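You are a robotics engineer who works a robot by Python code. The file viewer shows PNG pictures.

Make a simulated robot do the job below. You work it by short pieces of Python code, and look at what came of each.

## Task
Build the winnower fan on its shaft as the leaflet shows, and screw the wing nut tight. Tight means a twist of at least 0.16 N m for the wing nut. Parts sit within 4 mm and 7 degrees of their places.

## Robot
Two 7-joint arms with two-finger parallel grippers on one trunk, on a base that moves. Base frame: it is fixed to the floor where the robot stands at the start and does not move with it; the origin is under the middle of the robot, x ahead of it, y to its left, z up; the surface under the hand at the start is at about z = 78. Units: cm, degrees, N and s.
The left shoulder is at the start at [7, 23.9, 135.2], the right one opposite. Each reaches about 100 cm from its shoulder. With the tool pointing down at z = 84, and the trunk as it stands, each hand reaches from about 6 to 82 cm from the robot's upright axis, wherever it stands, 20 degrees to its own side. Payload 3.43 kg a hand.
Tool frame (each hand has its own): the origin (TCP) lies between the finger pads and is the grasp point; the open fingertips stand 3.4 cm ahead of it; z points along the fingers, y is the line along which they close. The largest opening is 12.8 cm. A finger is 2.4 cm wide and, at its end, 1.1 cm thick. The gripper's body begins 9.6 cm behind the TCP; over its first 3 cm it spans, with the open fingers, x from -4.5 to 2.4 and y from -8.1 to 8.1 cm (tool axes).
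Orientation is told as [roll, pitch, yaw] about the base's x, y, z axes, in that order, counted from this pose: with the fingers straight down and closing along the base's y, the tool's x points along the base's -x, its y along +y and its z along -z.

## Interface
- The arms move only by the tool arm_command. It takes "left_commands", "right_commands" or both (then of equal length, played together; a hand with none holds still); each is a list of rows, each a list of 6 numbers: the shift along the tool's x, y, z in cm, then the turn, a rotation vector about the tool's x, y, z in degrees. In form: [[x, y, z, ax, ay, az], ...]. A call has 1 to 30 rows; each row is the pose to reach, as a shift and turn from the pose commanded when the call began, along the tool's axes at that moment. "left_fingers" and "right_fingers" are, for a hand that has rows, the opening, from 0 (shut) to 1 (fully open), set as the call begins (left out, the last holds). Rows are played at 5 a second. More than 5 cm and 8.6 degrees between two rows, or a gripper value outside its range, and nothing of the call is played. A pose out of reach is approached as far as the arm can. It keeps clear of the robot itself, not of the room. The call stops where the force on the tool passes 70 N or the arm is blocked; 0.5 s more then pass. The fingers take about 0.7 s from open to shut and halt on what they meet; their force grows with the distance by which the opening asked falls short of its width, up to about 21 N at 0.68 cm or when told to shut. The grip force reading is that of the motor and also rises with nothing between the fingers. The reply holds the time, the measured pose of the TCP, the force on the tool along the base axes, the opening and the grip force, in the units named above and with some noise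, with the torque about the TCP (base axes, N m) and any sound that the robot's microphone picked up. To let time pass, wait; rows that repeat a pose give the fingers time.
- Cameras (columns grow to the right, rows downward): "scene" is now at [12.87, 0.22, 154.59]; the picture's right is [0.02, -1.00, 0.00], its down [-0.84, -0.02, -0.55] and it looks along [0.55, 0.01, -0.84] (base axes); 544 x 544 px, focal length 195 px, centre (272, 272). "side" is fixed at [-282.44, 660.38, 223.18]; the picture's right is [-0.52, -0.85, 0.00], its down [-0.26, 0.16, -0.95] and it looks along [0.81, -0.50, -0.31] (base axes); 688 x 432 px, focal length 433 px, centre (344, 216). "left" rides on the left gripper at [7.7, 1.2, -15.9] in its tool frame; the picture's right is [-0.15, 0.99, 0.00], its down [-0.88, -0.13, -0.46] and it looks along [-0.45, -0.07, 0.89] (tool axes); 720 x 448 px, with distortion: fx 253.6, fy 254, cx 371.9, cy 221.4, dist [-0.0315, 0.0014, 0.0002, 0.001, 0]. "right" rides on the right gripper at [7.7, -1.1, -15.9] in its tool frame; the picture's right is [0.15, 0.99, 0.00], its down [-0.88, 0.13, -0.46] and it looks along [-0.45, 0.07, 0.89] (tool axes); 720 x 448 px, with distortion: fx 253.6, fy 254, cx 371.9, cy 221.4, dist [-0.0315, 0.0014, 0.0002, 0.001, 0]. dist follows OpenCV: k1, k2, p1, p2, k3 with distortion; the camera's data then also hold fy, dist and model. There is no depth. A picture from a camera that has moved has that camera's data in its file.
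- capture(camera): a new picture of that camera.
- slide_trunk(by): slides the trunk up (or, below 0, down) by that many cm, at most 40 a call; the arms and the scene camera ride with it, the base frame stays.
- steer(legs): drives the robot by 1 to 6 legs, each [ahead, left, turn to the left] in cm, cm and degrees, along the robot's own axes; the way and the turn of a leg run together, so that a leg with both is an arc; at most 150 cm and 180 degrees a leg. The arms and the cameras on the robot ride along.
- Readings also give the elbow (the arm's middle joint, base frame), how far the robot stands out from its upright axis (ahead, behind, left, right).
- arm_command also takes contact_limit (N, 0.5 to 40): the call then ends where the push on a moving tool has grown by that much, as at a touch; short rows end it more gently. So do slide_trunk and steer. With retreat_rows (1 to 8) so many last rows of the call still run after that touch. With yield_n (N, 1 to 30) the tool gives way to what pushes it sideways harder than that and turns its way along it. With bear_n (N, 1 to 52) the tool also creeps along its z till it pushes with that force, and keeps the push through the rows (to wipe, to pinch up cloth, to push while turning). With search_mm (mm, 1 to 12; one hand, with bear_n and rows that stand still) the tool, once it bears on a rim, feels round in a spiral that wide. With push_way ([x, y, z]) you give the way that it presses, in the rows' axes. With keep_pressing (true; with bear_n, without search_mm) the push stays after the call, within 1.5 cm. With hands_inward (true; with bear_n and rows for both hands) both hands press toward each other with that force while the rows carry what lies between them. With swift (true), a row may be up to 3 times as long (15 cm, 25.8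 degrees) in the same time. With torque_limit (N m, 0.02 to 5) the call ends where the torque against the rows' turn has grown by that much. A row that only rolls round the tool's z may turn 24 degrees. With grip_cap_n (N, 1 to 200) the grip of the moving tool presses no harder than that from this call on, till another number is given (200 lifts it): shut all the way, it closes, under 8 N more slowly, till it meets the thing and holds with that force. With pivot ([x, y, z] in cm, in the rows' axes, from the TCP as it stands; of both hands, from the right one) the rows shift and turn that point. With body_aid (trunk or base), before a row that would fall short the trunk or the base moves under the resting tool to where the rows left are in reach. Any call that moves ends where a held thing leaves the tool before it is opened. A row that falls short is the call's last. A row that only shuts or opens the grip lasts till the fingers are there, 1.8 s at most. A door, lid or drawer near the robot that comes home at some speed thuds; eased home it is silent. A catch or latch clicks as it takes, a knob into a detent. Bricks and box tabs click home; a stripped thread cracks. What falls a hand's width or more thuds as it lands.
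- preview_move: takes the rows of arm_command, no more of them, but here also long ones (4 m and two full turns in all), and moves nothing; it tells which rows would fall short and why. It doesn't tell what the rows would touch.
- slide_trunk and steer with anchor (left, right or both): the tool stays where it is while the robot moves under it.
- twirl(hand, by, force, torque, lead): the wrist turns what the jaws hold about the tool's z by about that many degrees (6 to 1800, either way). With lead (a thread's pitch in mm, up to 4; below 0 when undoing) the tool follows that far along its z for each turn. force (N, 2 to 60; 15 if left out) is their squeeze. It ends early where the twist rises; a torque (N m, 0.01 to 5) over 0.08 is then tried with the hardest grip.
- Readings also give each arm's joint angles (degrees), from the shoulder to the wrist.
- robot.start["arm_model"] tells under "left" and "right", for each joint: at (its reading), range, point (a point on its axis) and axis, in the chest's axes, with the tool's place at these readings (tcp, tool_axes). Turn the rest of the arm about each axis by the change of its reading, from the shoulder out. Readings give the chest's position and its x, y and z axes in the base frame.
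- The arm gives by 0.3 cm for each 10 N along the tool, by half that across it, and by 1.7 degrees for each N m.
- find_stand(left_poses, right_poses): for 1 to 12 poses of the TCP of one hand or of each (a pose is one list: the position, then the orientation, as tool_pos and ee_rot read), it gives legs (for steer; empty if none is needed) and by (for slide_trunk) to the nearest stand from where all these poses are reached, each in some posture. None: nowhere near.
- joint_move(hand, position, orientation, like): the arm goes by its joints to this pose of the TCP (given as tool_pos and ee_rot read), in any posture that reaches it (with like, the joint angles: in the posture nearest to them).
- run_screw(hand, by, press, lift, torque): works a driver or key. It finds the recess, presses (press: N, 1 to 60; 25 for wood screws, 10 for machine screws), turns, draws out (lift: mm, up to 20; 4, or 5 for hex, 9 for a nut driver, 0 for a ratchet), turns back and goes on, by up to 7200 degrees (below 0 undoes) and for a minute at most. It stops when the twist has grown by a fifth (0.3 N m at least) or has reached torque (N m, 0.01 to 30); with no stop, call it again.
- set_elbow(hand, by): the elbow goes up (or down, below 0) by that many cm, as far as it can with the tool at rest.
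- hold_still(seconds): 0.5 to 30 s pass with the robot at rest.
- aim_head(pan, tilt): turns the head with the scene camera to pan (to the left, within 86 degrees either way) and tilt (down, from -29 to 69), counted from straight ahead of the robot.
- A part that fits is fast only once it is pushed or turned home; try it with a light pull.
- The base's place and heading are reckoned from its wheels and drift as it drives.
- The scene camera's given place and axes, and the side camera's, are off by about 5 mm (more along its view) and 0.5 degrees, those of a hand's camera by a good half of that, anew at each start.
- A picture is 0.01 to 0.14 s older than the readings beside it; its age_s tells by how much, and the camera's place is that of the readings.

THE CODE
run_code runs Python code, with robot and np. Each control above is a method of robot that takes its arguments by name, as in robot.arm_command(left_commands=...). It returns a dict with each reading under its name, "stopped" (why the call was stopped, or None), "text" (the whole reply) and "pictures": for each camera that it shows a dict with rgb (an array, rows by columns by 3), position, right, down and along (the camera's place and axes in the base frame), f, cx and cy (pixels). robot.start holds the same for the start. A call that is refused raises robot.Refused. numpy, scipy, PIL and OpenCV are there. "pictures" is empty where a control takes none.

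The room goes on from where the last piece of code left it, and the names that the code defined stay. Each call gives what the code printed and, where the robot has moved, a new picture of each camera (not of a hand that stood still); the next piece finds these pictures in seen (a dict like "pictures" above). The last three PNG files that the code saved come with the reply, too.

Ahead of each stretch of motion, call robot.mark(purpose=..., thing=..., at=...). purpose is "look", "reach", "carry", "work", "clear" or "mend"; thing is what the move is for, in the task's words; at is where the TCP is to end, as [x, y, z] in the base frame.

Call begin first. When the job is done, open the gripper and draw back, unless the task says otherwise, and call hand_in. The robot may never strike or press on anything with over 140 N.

Request:
begin()

```text
The code runs in /workdir/runs/start0.
clock: 0.0
left_tool_pos: [61.17, 28.75, 109.64]
left_ee_rot: [0.0, 0.1, 0.0]
left_ft_force: [0.3, 0.1, -0.2]
left_wrist_torque: [0.02, 0.01, 0.01]
left_grip_width: 12.79
left_gripper_force: 0.1
left_joint angles: [82.5, 48.1, -81.7, 101.7, -94.5, 93.6, -126.9]
left_elbow: [37.78, 53.65, 131.61]
right_tool_pos: [48.67, -19.17, 114.55]
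right_ee_rot: [0.0, 0.0, -0.1]
right_ft_force: [0.4, 0.3, -0.7]
right_wrist_torque: [-0.01, -0.02, -0.02]
right_grip_width: 12.78
right_gripper_force: 0.0
right_joint angles: [135.3, 26.4, -146.1, 125.9, 112.8, -45.3, 69.5]
right_elbow: [36.75, -41.16, 160.95]
trunk travel left (down, up): [-83.2, 10.8]
robot x, y, heading: [-0.12, -0.08, -0.2]
stands out: [66.6, 29.9, 61.5, 49.5]
chest position: [0.59, 0.04, 135.23]
chest axes: [[1.0, 0.0, -0.0041], [0.0, 1.0, -0.0005], [0.0041, 0.0005, 1.0]]
head pan, tilt: [1.1, 56.5]
at 0 s; pictures: scene, right, left, side
```

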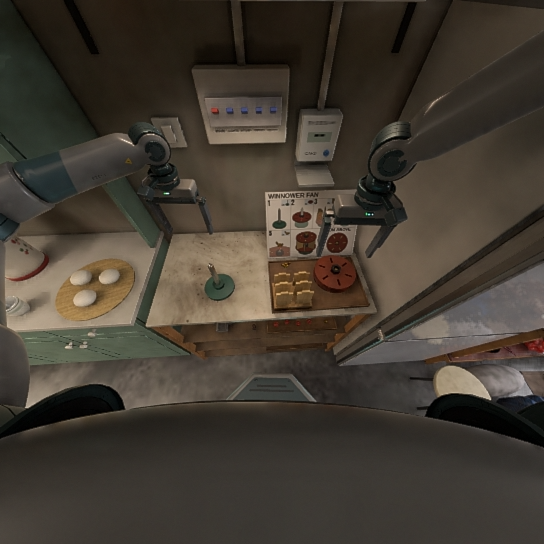

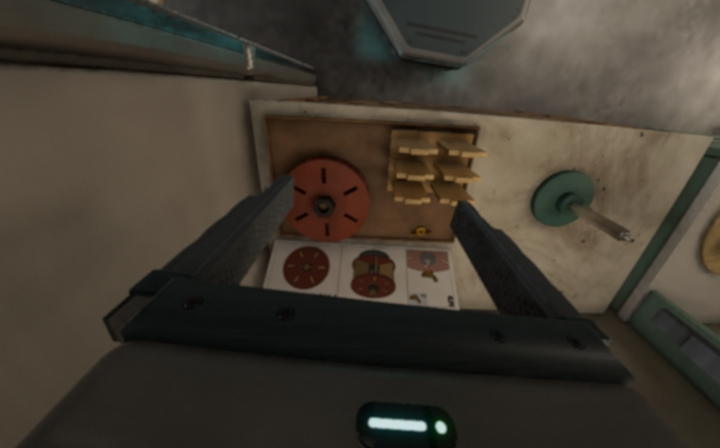

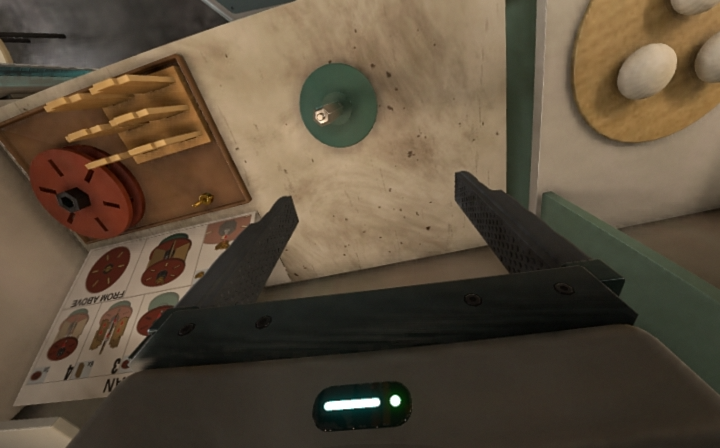

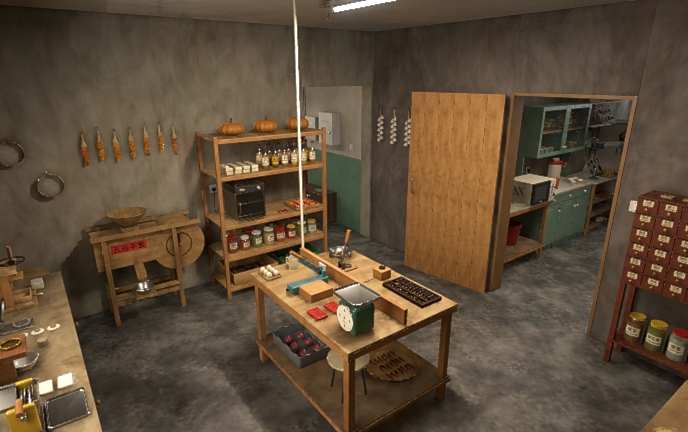

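```python
from PIL import Image
import cv2, os
print(robot.start.keys())
P=robot.start['pictures']
for k,v in P.items():
    print(k,{a:(b if a!='rgb' else b.shape) for a,b in v.items()})
def crop(img,box,s,name,rot=0):
    im=Image.fromarray(img).crop(box)
    im=im.resize((int(im.width*s),int(im.height*s)),Image.LANCZOS)
    if rot: im=im.rotate(rot,expand=True)
    im.save(name)
crop(P['scene']['rgb'],(250,180,380,320),8,'a.png')
crop(P['left']['rgb'],(0,200,280,420),4,'b.png',180)
crop(P['right']['rgb'],(240,100,500,320),4,'c.png',180)
print(robot.start['arm_model'])
```

```text
dict_keys(['stopped', 'text', 'clock', 'left_tool_pos', 'left_ee_rot', 'left_ft_force', 'left_wrist_torque', 'left_grip_width', 'left_gripper_force', 'left_joint angles', 'left_elbow', 'right_tool_pos', 'right_ee_rot', 'right_ft_force', 'right_wrist_torque', 'right_grip_width', 'right_gripper_force', 'right_joint angles', 'right_elbow', 'trunk travel left (down, up)', 'robot x, y, heading', 'stands out', 'chest position', 'chest axes', 'head pan, tilt', 'pictures', 'arm_model'])
scene {'position': array([ 12.87,   0.22, 154.59]), 'right': array([ 1.930e-02, -9.998e-01,  5.000e-04]), 'down': array([-0.8362, -0.0164, -0.5482]), 'along': array([ 0.5481,  0.0102, -0.8363]), 'f': 194.6, 'cx': 272.0, 'cy': 272.0, 'age_s': 0.11, 'rgb': (544, 544, 3)}
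right {'position': array([ 40.96, -20.23, 130.45]), 'right': array([-1.462e-01,  9.893e-01,  5.000e-04]), 'down': array([0.881 , 0.13  , 0.4549]), 'along': array([ 0.45  ,  0.067 , -0.8906]), 'f': 253.6, 'cx': 371.9, 'cy': 221.4, 'fy': 254.0, 'dist': array([-0.0315,  0.0014,  0.0002,  0.001 ,  0.    ]), 'model': 'radial', 'age_s': 0.085, 'rgb': (448, 720, 3)}
left {'position': array([ 53.48,  29.88, 125.51]), 'right': array([ 1.469e-01,  9.892e-01, -7.000e-04]), 'down': array([ 0.8813, -0.1305,  0.4542]), 'along': array([ 0.4492, -0.0673, -0.8909]), 'f': 253.6, 'cx': 371.9, 'cy': 221.4, 'fy': 254.0, 'dist': array([-0.0315,  0.0014,  0.0002,  0.001 ,  0.    ]), 'model': 'radial', 'age_s': 0.093, 'rgb': (448, 720, 3)}
side {'position': array([-282.44,  660.38,  223.18]), 'right': array([-0.5221, -0.8529,  0.    ]), 'down': array([-0.2641,  0.1617, -0.9509]), 'along': array([ 0.811 , -0.4964, -0.3096]), 'f': 432.9, 'cx': 344.0, 'cy': 216.0, 'age_s': 0.085, 'rgb': (432, 688, 3)}
{'left': {'at': [82.51, 48.1, -81.67, 101.69, -94.47, 93.58, -126.9], 'range': [[-66.0, 170.0], [-23.0, 147.0], [-147.0, 147.0], [2.0, 144.0], [-164.0, 164.0], [-115.0, 115.0], [-172.0, 172.0]], 'point': [[6.45, 16.26, 0.07], [6.45, 23.87, 0.08], [14.97, 33.44, -1.0], [37.28, 53.6, -3.36], [46.34, 46.95, -2.88], [60.05, 28.69, -1.36], [60.09, 28.69, -6.86]], 'axis': [[0.0, -1.0, -0.0005], [0.1264, -0.0005, 0.992], [-0.6625, -0.7444, 0.084], [-0.0181, -0.0963, -0.9952], [-0.5991, 0.7979, -0.0663], [0.7995, 0.6007, 0.0057], [-0.0069, -0.0004, 1.0]], 'slides': [False, False, False, False, False, False, False], 'tcp': [60.22, 28.7, -24.96], 'tool_axes': [[-1.0, -0.0003, -0.0069], [-0.0003, 1.0, 0.0004], [0.0069, 0.0004, -1.0]]}, 'right': {'at': [135.33, 26.43, -146.06, 125.87, 112.79, -45.3, 69.49], 'range':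 [[-66.0, 170.0], [-23.0, 147.0], [-147.0, 147.0], [2.0, 144.0], [-164.0, 164.0], [-115.0, 115.0], [-172.0, 172.0]], 'point': [[6.45, -16.4, 0.05], [6.45, -24.02, 0.05], [14.51, -29.74, 8.26], [35.81, -41.47, 26.11], [41.67, -34.51, 19.48], [47.47, -19.26, 3.43], [47.51, -19.25, -2.07]], 'axis': [[0.0, -1.0, -0.0005], [0.714, 0.0004, -0.7002], [0.627, -0.4454, 0.6391], [-0.1401, 0.7425, 0.655], [0.2536, 0.6664, -0.7012], [0.9367, -0.3501, 0.006], [0.0067, 0.0008, -1.0]], 'slides': [False, False, False, False, False, False, False], 'tcp': [47.63, -19.24, -20.17], 'tool_axes': [[-1.0, -0.0003, -0.0067], [-0.0003, 1.0, 0.0008], [0.0067, 0.0008, -1.0]]}}
at 0 s; pictures: a.png, b.png, c.png
```

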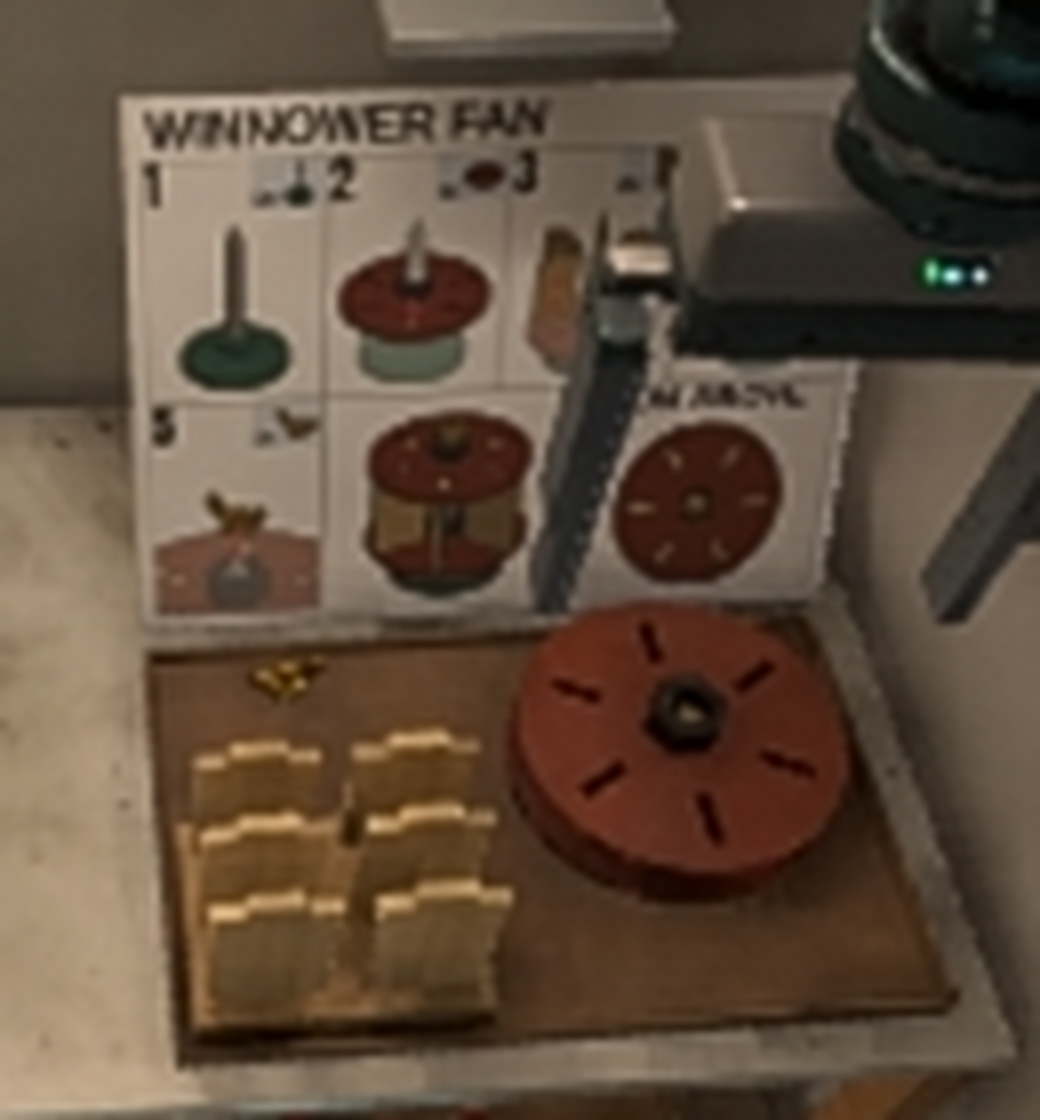

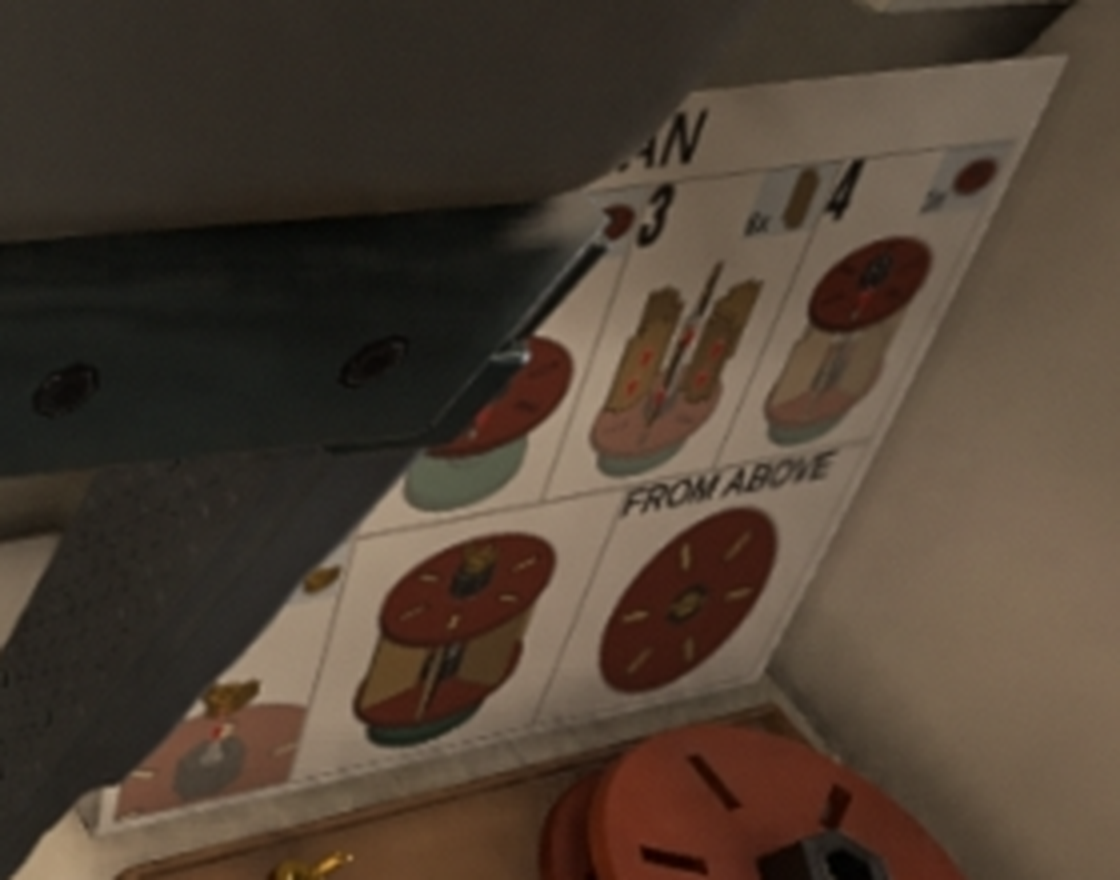

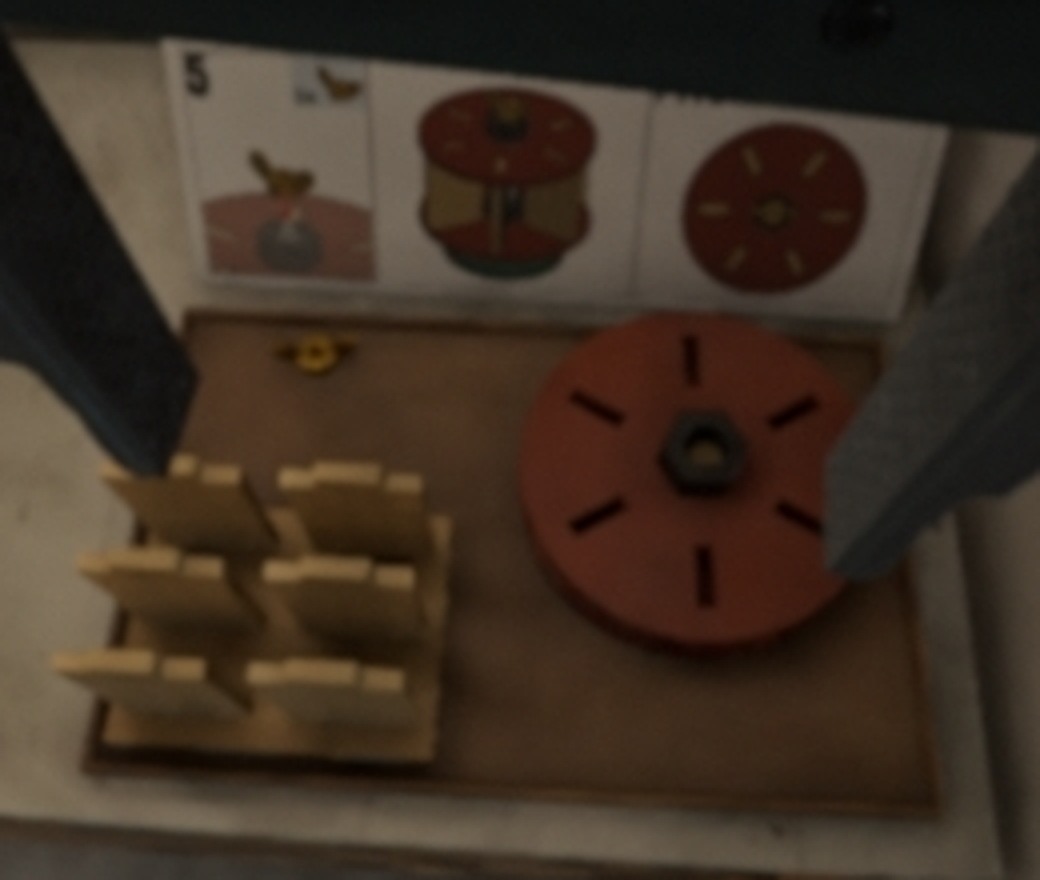

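```python
from scipy.spatial.transform import Rotation as Rot
from scipy.optimize import least_squares
def cap(cam,n=4):
    ps=[]
    for i in range(n):
        r=robot.capture(camera=cam)
        ps.append(r['pictures'][cam])
    p=dict(ps[-1])
    p['rgb']=np.clip(np.mean([q['rgb'].astype(float) for q in ps],0),0,255).astype(np.uint8)
    for k in ['position','right','down','along']:
        p[k]=np.mean([q[k] for q in ps],0)
    return p
def K(p): return np.array([[p['f'],0,p['cx']],[0,p.get('fy',p['f']),p['cy']],[0,0,1.]])
def Rc(p):
    R=np.array([p['right'],p['down'],p['along']],float)
    u,s,vt=np.linalg.svd(R); return u@vt
def ray(p,uv):
    uv=np.array(uv,float).reshape(-1,1,2)
    d=p.get('dist',np.zeros(5))
    n=cv2.undistortPointsIter(uv,K(p),np.array(d,float),None,None,(cv2.TERM_CRITERIA_COUNT|cv2.TERM_CRITERIA_EPS,50,1e-9)).reshape(-1,2)
    v=np.c_[n,np.ones(len(n))]@Rc(p)
    return v/np.linalg.norm(v,axis=1)[:,None]
def proj(p,X):
    X=np.array(X,float).reshape(-1,3)
    c=(X-p['position'])@Rc(p).T
    uv,_=cv2.projectPoints(c,np.zeros(3),np.zeros(3),K(p),np.array(p.get('dist',np.zeros(5)),float))
    return uv.reshape(-1,2)
def onz(p,uv,z):
    v=ray(p,uv); t=(z-p['position'][2])/v[:,2]
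    return p['position']+v*t[:,None]
def tri(*obs):
    A=np.zeros((3,3));b=np.zeros(3)
    for p,uv in obs:
        v=ray(p,uv)[0];M=np.eye(3)-np.outer(v,v);A+=M;b+=M@p['position']
    X=np.linalg.solve(A,b)
    return X,[np.round(proj(p,X)[0]-uv,1) for p,uv in obs]
from PIL import ImageDraw
def zoom(p,box,s,name,pts=None,gain=1.0,grid=10,lines=None):
    img=p['rgb'] if isinstance(p,dict) else p
    img=np.clip(255*(np.clip(img/255.*gain,0,1))**0.9,0,255).astype(np.uint8)
    im=Image.fromarray(img).crop(box)
    im=im.resize((int(im.width*s),int(im.height*s)),Image.BICUBIC)
    d=ImageDraw.Draw(im)
    T=lambda u,v:((u+0.5-box[0])*s,(v+0.5-box[1])*s)
    if grid:
        for u in range(-(-box[0]//grid)*grid,box[2],grid):
            x,_=T(u,0); d.line([x,0,x,8],fill=(0,255,255)); d.text((x+2,8),str(u),fill=(0,255,255))
        for v in range(-(-box[1]//grid)*grid,box[3],grid):
            _,y=T(0,v); d.line([0,y,8,y],fill=(0,255,255)); d.text((10,y-5),str(v),fill=(0,255,255))
    if pts is not None:
        for u,v in np.array(pts).reshape(-1,2):
            x,y=T(u,v); d.ellipse([x-1.5,y-1.5,x+1.5,y+1.5],fill=(0,255,0))
    if lines is not None:
        for L in lines:
            d.line([T(u,v) for u,v in L],fill=(0,255,0),width=1)
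    im.save(name)
S0=cap('scene',6);L0=cap('left',6);R0=cap('right',6)
zoom(L0,(285,50,395,160),9,'a.png',gain=1.3)
zoom(R0,(520,155,650,255),8,'b.png',gain=1.6)
zoom(L0,(0,40,260,260),4.5,'c.png',gain=1.4,grid=20)
print(robot.capture(camera='scene')['text'])
```

```text
taken
at 0 s; pictures: a.png, b.png, c.png
```

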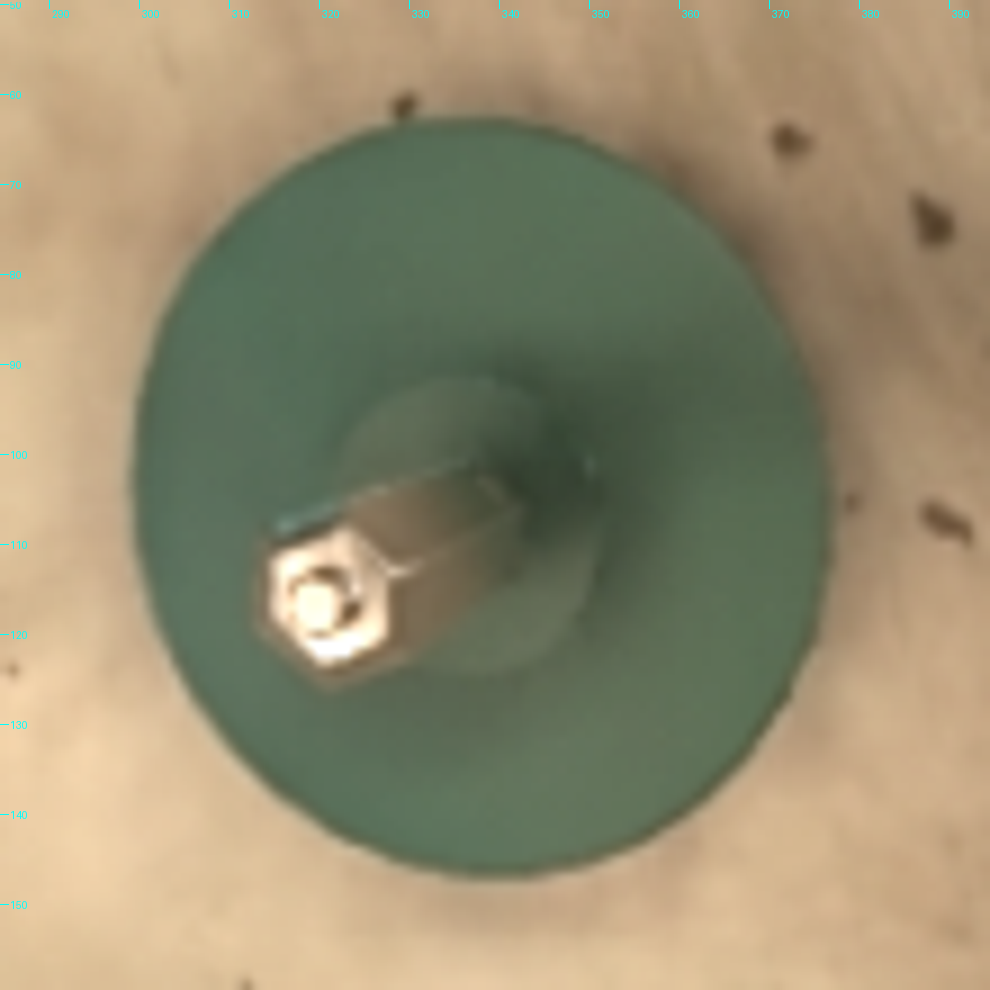

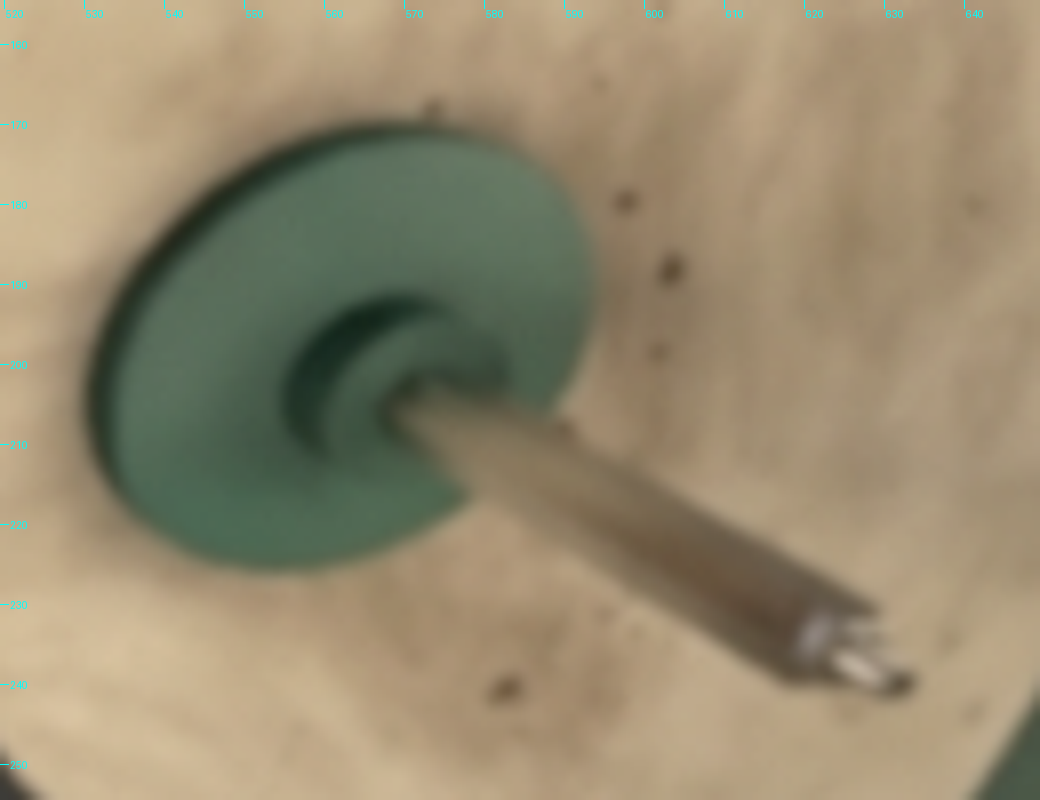

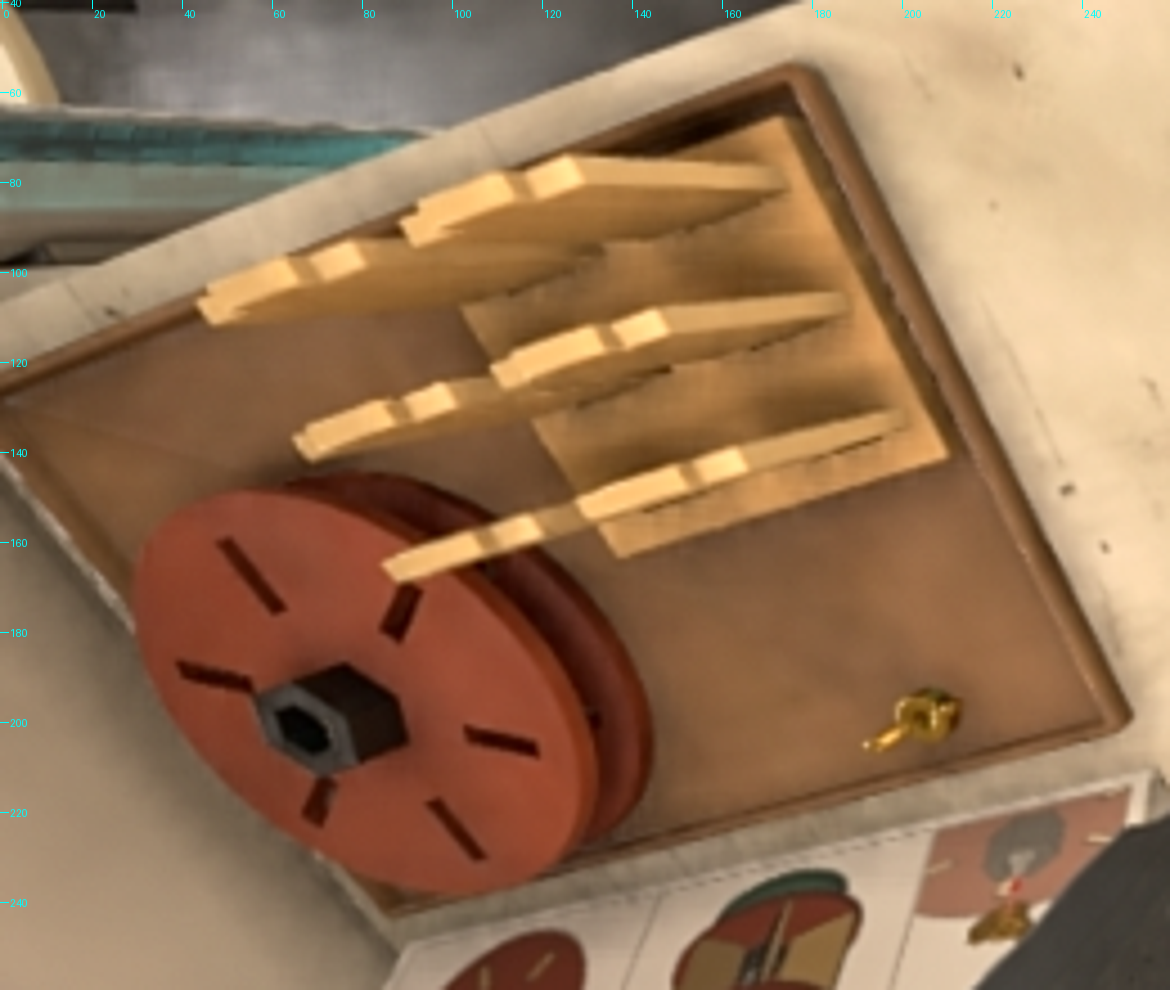

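```python
zoom(R0,(260,140,380,255),9,'a.png',gain=2.0)
zoom(R0,(380,115,500,245),8,'b.png',gain=1.7)
zoom(S0,(195,245,365,320),7,'c.png',gain=1.4)
```

```text
at 0 s; pictures: a.png, b.png, c.png
```

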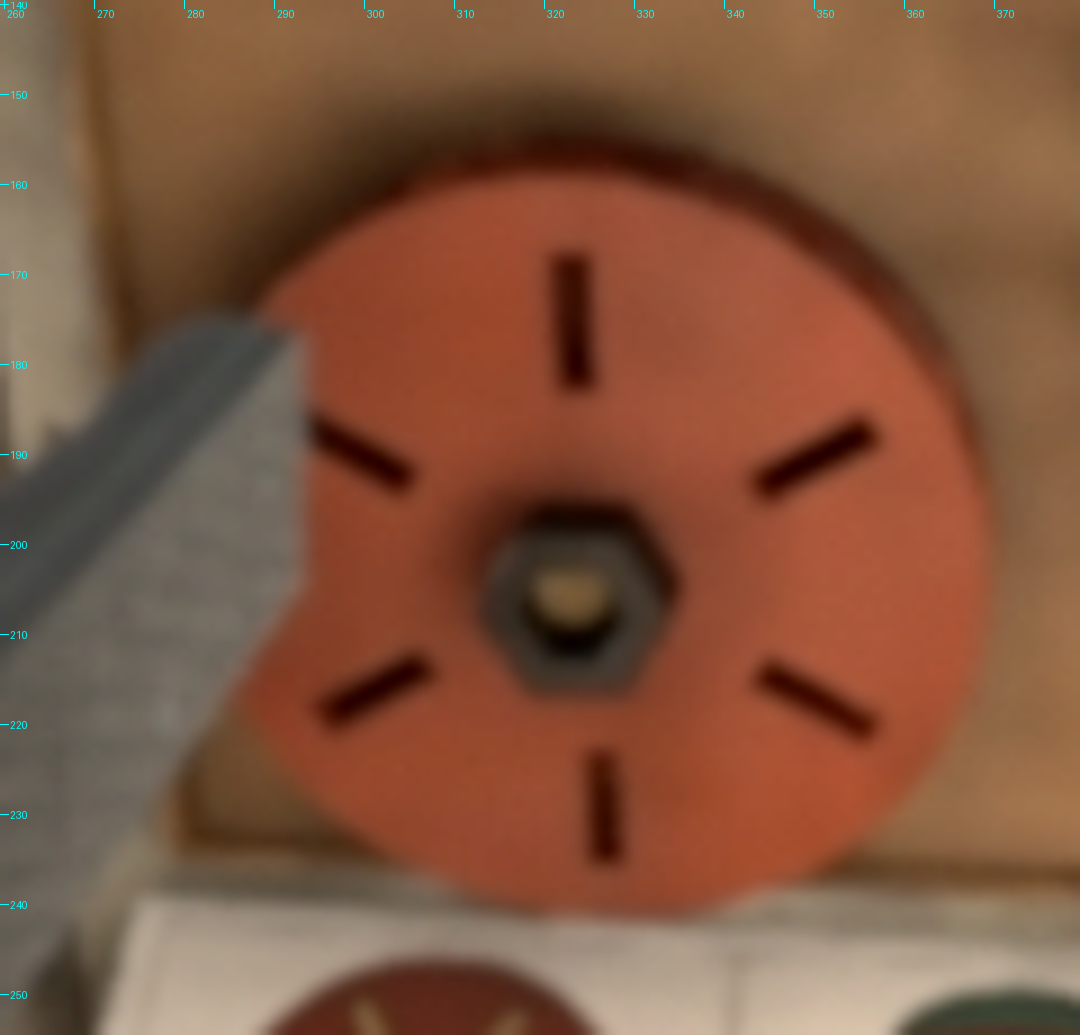

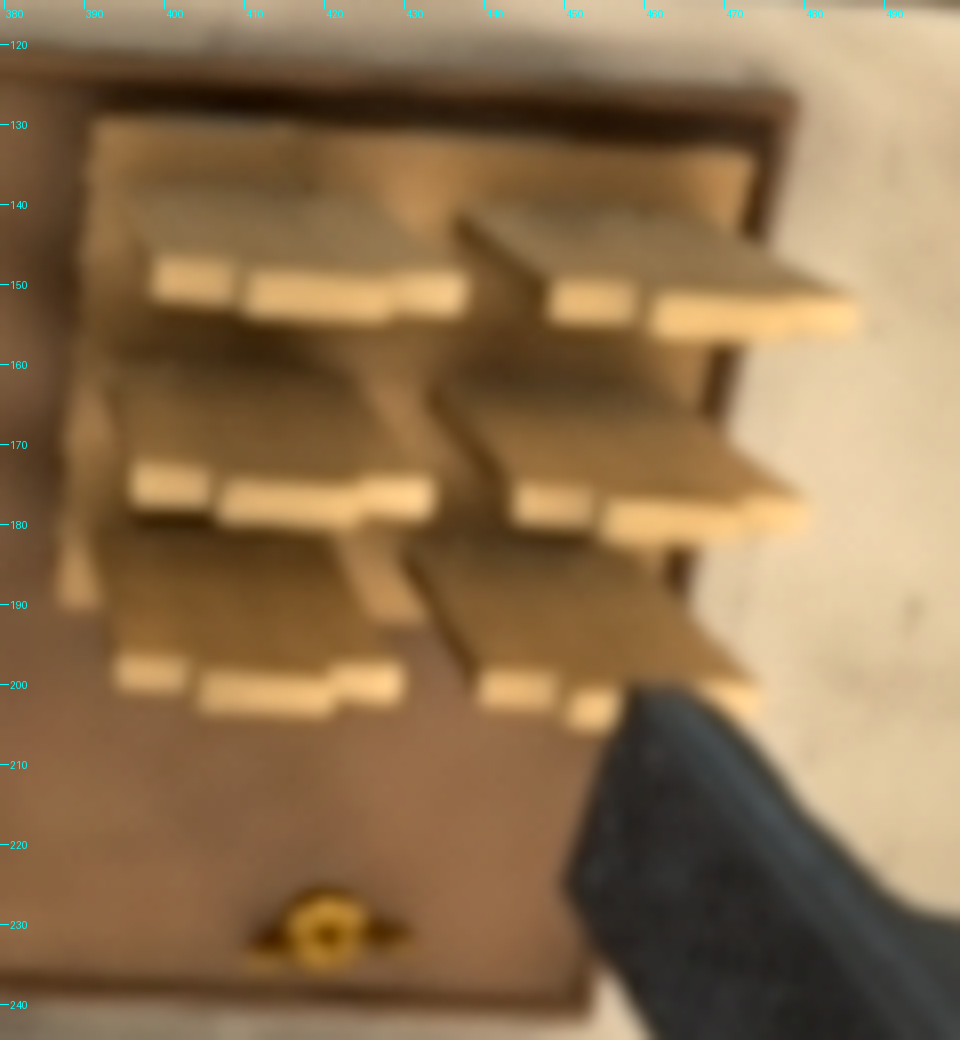

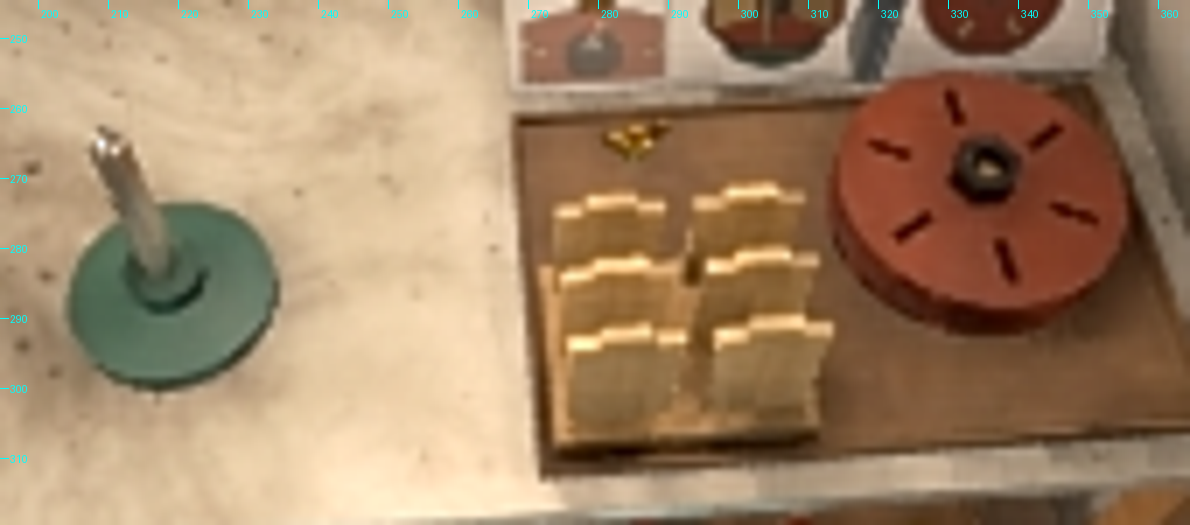

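```python
def z2(box,s): return lambda x,y:np.array([x/s+box[0]-.5,y/s+box[1]-.5])
La=z2((285,50),9);Rb=z2((520,155),8);Lc=z2((0,40),4.5);Ra=z2((260,140),9);Rb2=z2((380,115),8);Sc=z2((195,245),7)
F={
'tip':[(L0,La(317,604)),(R0,Rb(897,682)),(S0,Sc(104,133))],
'spot1':[(L0,La(790,141)),(R0,Rb(626,201))],
'spot2':[(L0,La(934,221)),(R0,Rb(671,269))],
'spot3':[(L0,La(404,105)),(R0,Rb(432,109))],
'nut':[(L0,Lc(925,717)),(R0,Rb2(328,934)),(S0,Sc(634,138))],
'hub':[(L0,Lc(305,729)),(R0,Ra(570,610)),(S0,Sc(987,166))],
'slotN':[(L0,Lc(251,576)),(R0,Ra(573,322)),(S0,Sc(1006,262))],
'slotNL':[(L0,Lc(402,612)),(R0,Ra(815,458)),(S0,Sc(913,228))],
'slotFL':[(L0,Lc(502,741)),(R0,Ra(815,702)),(S0,Sc(889,150))],
'slotF':[(L0,Lc(457,829)),(R0,Ra(603,808)),(S0,Sc(954,107))],
'slotFR':[(L0,Lc(318,803)),(R0,Ra(374,691)),(S0,Sc(1045,136))],
'bNL':[(L0,Lc(464,199)),(R0,Rb2(725,316)),(S0,Sc(627,333))],
'bNR':[(L0,Lc(255,283)),(R0,Rb2(319,298)),(S0,Sc(776,322))],
'bML':[(L0,Lc(556,352)),(R0,Rb2(675,523)),(S0,Sc(622,265))],
'bMR':[(L0,Lc(348,425)),(R0,Rb2(288,503)),(S0,Sc(763,256))],
'bFL':[(L0,Lc(636,491)),(S0,Sc(612,201))],
'bFR':[(L0,Lc(433,558)),(R0,Rb2(266,696)),(S0,Sc(750,192))],
'rackNL':[(L0,Lc(780,116)),(R0,Rb2(752,155)),(S0,Sc(558,440))],
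'rackFR':[(L0,Lc(621,557)),(R0,Rb2(59,606))],
}
for k,o in F.items():
    X,e=tri(*o);print(k,np.round(X,2),e)
```

```text
tip [54.88 24.1  96.35] [array([ 1.1, -0.3]), array([-0.1, -2.7]), array([ 0.2, -1.2])]
spot1 [49.73 30.42 78.81] [array([-0.2,  1.5]), array([ 0.8, -0.8])]
spot2 [51.33 32.79 78.78] [array([-0.2,  1.5]), array([ 0.8, -0.8])]
spot3 [48.19 23.8  78.83] [array([-0.1,  1.8]), array([ 0.9, -1. ])]
nut [66.84 -5.09 79.91] [array([0.7, 0.3]), array([ 0.5, -2. ]), array([ 0.3, -0.9])]
hub [ 61.67 -26.69  85.11] [array([ 1.5, -0.8]), array([ 0.6, -2.4]), array([ 0.5, -1.5])]
slotN [ 55.91 -27.4   83.06] [array([ 1.6, -0.3]), array([ 0.2, -2.6]), array([ 0.3, -1.3])]
slotNL [ 58.25 -22.    83.03] [array([ 1.2, -0.5]), array([ 0. , -2.4]), array([ 0.2, -1.3])]
slotFL [ 64.1  -21.27  83.04] [array([ 1., -0.]), array([ 0.4, -2.5]), array([ 0.3, -1.2])]
slotF [ 67.57 -25.92  83.1 ] [array([0.8, 0. ]), array([ 0.4, -2.4]), array([ 0.3, -1.1])]
slotFR [ 65.33 -31.4   83.17] [array([ 0.9, -0.5]), array([ 0.1, -2.1]), array([ 0.2, -1.2])]
bNL [46.82 -3.7  90.13] [array([ 1.7, -0.1]), array([ 0.2, -2.8]), array([ 0.1, -1.2])]
bNR [ 47.66 -11.68  90.03] [array([1.8, 0.3]), array([ 0.2, -3.1]), array([ 0.1, -1.2])]
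bML [51.04 -3.42 90.07] [array([ 1.1, -0. ]), array([-0.1, -2.8]), array([-0. , -1.2])]
bMR [ 51.81 -11.33  90.04] [array([ 1.7, -0.1]), array([ 0.3, -2.9]), array([ 0.2, -1.3])]
bFL [54.99 -3.08 90.03] [array([ 0.9, -1.9]), array([ 0.4, -0.6])]
bFR [ 55.98 -10.89  90.23] [array([ 1.6, -0.6]), array([ 0.3, -2.7]), array([ 0.3, -1.4])]
rackNL [44.67 -0.17 80.34] [array([1.1, 0.1]), array([ 0.2, -1.9]), array([ 0.2, -0.8])]
rackFR [ 58.25 -14.42  80.6 ] [array([0.1, 1.4]), array([ 0.4, -1.2])]
at 0 s; pictures: none, as the robot has not moved
```

```python
zoom(S0,(140,50,420,330),4,'a.png',gain=1.4,grid=20)
zoom(L0,(0,200,300,448),4,'b.png',gain=1.4,grid=20)
def Rtool(rpy):
    return Rot.from_euler('xyz',rpy,degrees=True).as_matrix()@np.diag([-1.,1,-1])
def rows_from(p0,R0_,poses):
    out=[]
    for p,R in poses:
        out.append(list(R0_.T@(np.array(p)-p0))+list(Rot.from_matrix(R0_.T@R).as_rotvec(degrees=True)))
    return [[float(x) for x in r] for r in out]
st=robot.start
pL=np.array(st['left_tool_pos']);RL=Rtool(st['left_ee_rot'])
pR=np.array(st['right_tool_pos']);RR=Rtool(st['right_ee_rot'])
for tgt,yaw in [((61.7,-26.7,87),-82),((61.7,-26.7,87),-22),((61.7,-26.7,87),38)]:
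    print(robot.find_stand(left_poses=[list(tgt)+[0,0,yaw]])['text'])
print(robot.preview_move(left_commands=rows_from(pL,RL,[((51,-3,105),Rtool([0,0,-84])),((51,-3,91),Rtool([0,0,-84]))]))['text'])
print(robot.preview_move(left_commands=rows_from(pL,RL,[((51,-3,105),Rtool([0,0,96])),((51,-3,91),Rtool([0,0,96]))]))['text'])
```

```text
legs: [[7.5, -15.0, 0.0]]
by: -10.0
legs: [[7.5, -15.0, 0.0]]
by: -10.0
legs: [[7.5, -15.0, 0.0]]
by: -10.0
every row is in reach
every row is in reach
at 0 s; pictures: scene, side, a.png, b.png
```

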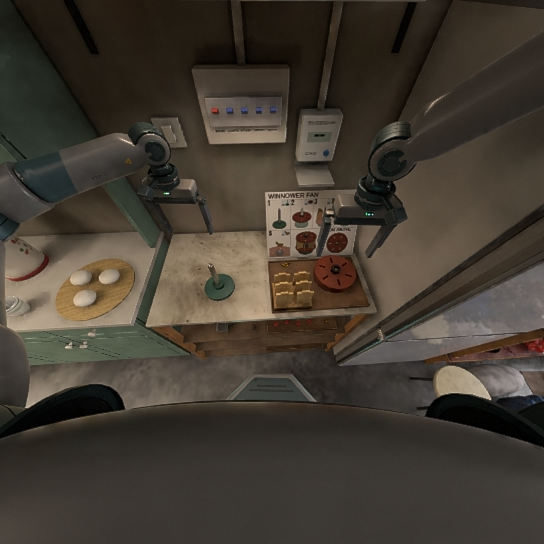

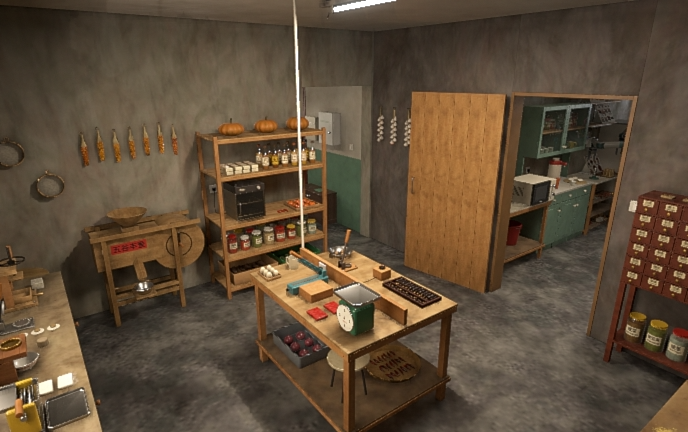

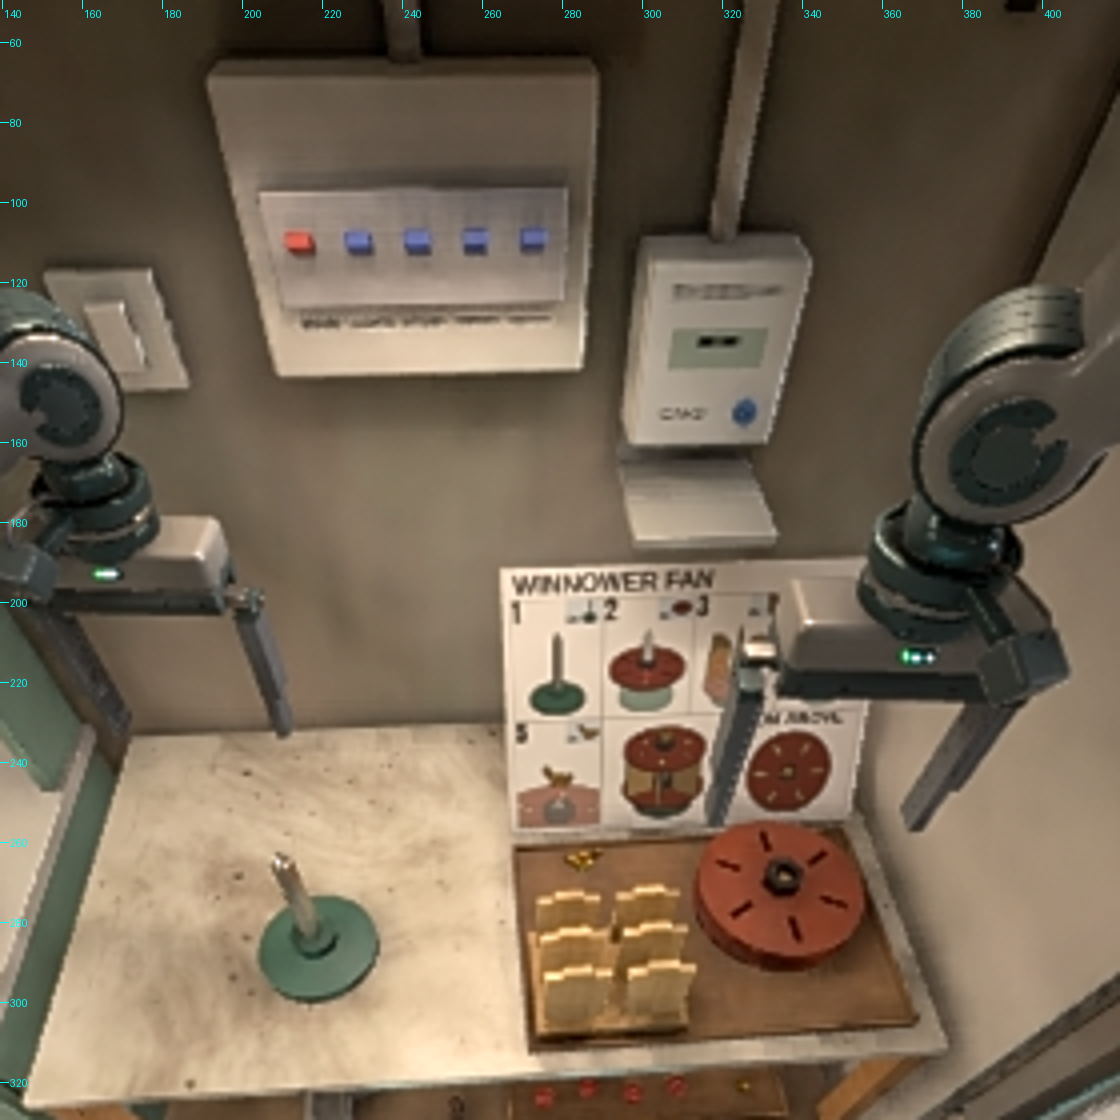

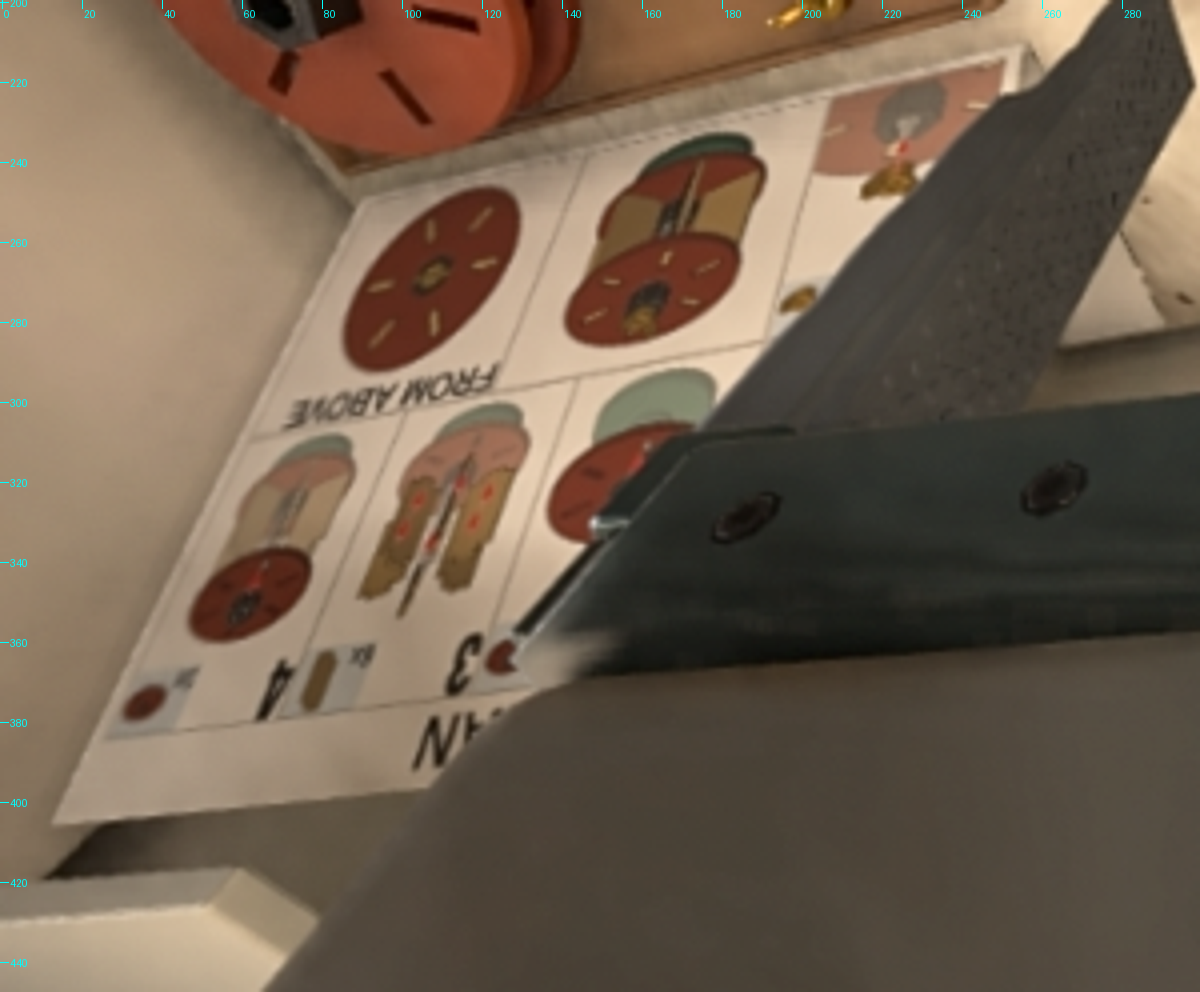

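```python
Sa=z2((140,50),4);Lb=z2((0,200),4)
print('table back',onz(S0,[Sa(130,737),Sa(498,725)],78.3))
print('table front',onz(S0,[Sa(25,1105),Sa(945,1048)],78.3))
print('leaflet bottom',onz(S0,[Sa(510,835),Sa(852,818)],78.3))
print('leaflet BL',tri((S0,Sa(510,835)),(L0,Lb(1025,47))))
print('leaflet BR',tri((S0,Sa(852,818)),(L0,Lb(357,198))))
print('leaflet W of FAN N',tri((S0,Sa(715,570)),(L0,Lb(413,768))))
print('shelf',tri((S0,Sa(635,545)),(L0,Lb(240,868))),tri((S0,Sa(635,540)),(L0,Lb(212,903))))
print('rightwall', onz(S0,[Sa(945,1048),Sa(862,815)],78.3))
for tgt,yaw in [((55,24,87),0),((55,24,87),60),((55,24,87),-60),((55,24,103),0),((61.7,-26.7,87),8),((66.8,-5,82),0),((66.8,-5,82),90)]:
    print(tgt,yaw,robot.find_stand(right_poses=[list(tgt)+[0,0,yaw]])['text'].replace('\n',' '),'|',robot.preview_move(right_commands=rows_from(pR,RR,[(tgt,Rtool([0,0,yaw]))]))['text'])
for tgt,yaw in [((61.7,-26.7,87),-22),((66.8,-5,82),0),((66.8,-5,82),-90),((66.8,-5,82),90)]:
    print('L',tgt,yaw,robot.preview_move(left_commands=rows_from(pL,RL,[(tgt,Rtool([0,0,yaw]))]))['text'])
```

```text
table back [[86.40845506 55.40243826 78.3       ]
 [89.62698657  6.02117482 78.3       ]]
table front [[ 36.39058105  50.73870032  78.3       ]
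 [ 44.16950903 -42.15383881  78.3       ]]
leaflet bottom [[ 70.89885671   3.76176707  78.3       ]
 [ 74.39658161 -38.81611192  78.3       ]]
leaflet BL (array([70.85500951,  3.57242766, 78.92207727]), [array([ 0.4, -0.7]), array([ 0.7, -1.8])])
leaflet BR (array([ 74.24474193, -38.67683063,  78.85092402]), [array([ 0.2, -0.5]), array([ 0.4, -1. ])])
leaflet W of FAN N (array([ 87.6897398 , -18.16636938, 103.8320095 ]), [array([ 0. , -0.5]), array([ 0.4, -1.4])])
shelf (array([ 78.53529416,  -8.14349846, 112.34436251]), [array([-0. , -0.1]), array([ 0.1, -0.4])]) (array([ 78.47700512,  -8.05506984, 113.06014522]), [array([-0. , -0.6]), array([ 0.7, -2.2])])
rightwall [[ 44.16950903 -42.15383881  78.3       ]
 [ 74.90104175 -40.16651735  78.3       ]]
(55, 24, 87) 0 legs: [[7.5, 7.5, 0.0]] by: -10.0 | every row is in reach
(55, 24, 87) 60 legs: [[7.5, 7.5, 0.0]] by: -10.0 | every row is in reach
(55, 24, 87) -60 legs: [[7.5, 7.5, 0.0]] by: -10.0 | every row is in reach
(55, 24, 103) 0 legs: [[7.5, 7.5, 0.0]] by: 0.0 | right hand would fall short: row 1 (row 1: the arm would meet the other arm; short by 2.3 cm and 0.0 degrees; the last pose is in reach with the trunk moved by 10.0 cm; with body_aid the robot looks for a place from which the rows are in reach)
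(61.7, -26.7, 87) 8 legs: [] by: 0.0 | every row is in reach
(66.8, -5, 82) 0 legs: [[7.5, 7.5, 0.0]] by: 0.0 | every row is in reach
(66.8, -5, 82) 90 legs: [[7.5, 7.5, 0.0]] by: 0.0 | every row is in reach
L (61.7, -26.7, 87) -22 left hand would fall short: row 1 (row 1: joint 2 at its end (1 is at the shoulder); short by 4.4 cm and 2.0 degrees; no clear posture reaches the last pose from here; it does with the base 0.0 cm ahead and -10.0 to the left and the trunk moved by -15.0; it does with the tool turned by [-28.0, -12.0, 0.0] degrees about the base axes; with body_aid the robot looks for a place from which the rows are in reach)
L (66.8, -5, 82) 0 every row is in reach
L (66.8, -5, 82) -90 left hand would fall short: row 1 (row 1: joint 7 at its end (1 is at the shoulder); short by 16.0 cm and 33.0 degrees; another posture of the arm reaches the last pose; with body_aid the robot looks for a place from which the rows are in reach)
L (66.8, -5, 82) 90 every row is in reach
at 0 s; pictures: scene, side
```

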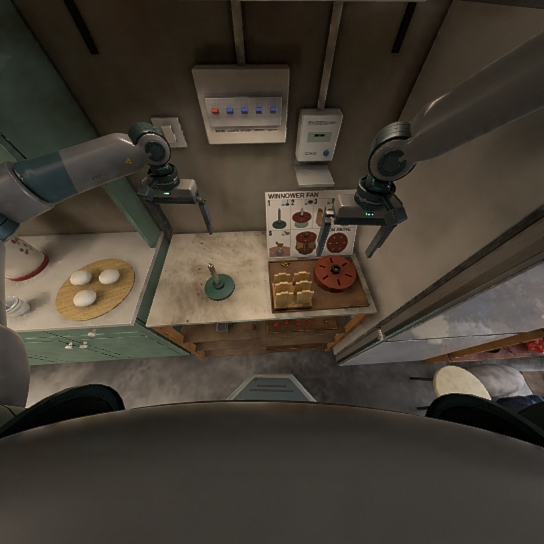

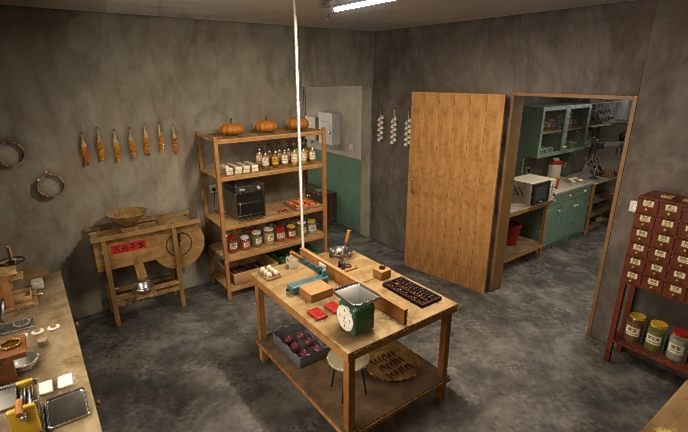

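```python
zoom(S0,(310,170,544,420),4,'a.png',gain=1.6,grid=20)
print(onz(S0,[(333,350),(337,364),(345,368),(440,364),(544,360)],0))
zoom(R0,(0,0,360,130),3,'b.png',gain=1.8,grid=20)
zoom(S0,(0,120,200,380),4,'c.png',gain=1.4,grid=20)
print(onz(R0,[(316,70),(318,88),(318,98)],0))
```

```text
[[  44.93241034  -45.13548299    0.        ]
 [  35.34416654  -46.56985055    0.        ]
 [  32.82549409  -51.88324179    0.        ]
 [  36.7917154  -121.28411729    0.        ]
 [  40.97008374 -198.75924664    0.        ]]
[[ 35.39566943 -46.31252163   0.        ]
 [ 42.52686741 -44.99464973   0.        ]
 [ 46.72078289 -44.75075447   0.        ]]
at 0 s; pictures: a.png, b.png, c.png
```

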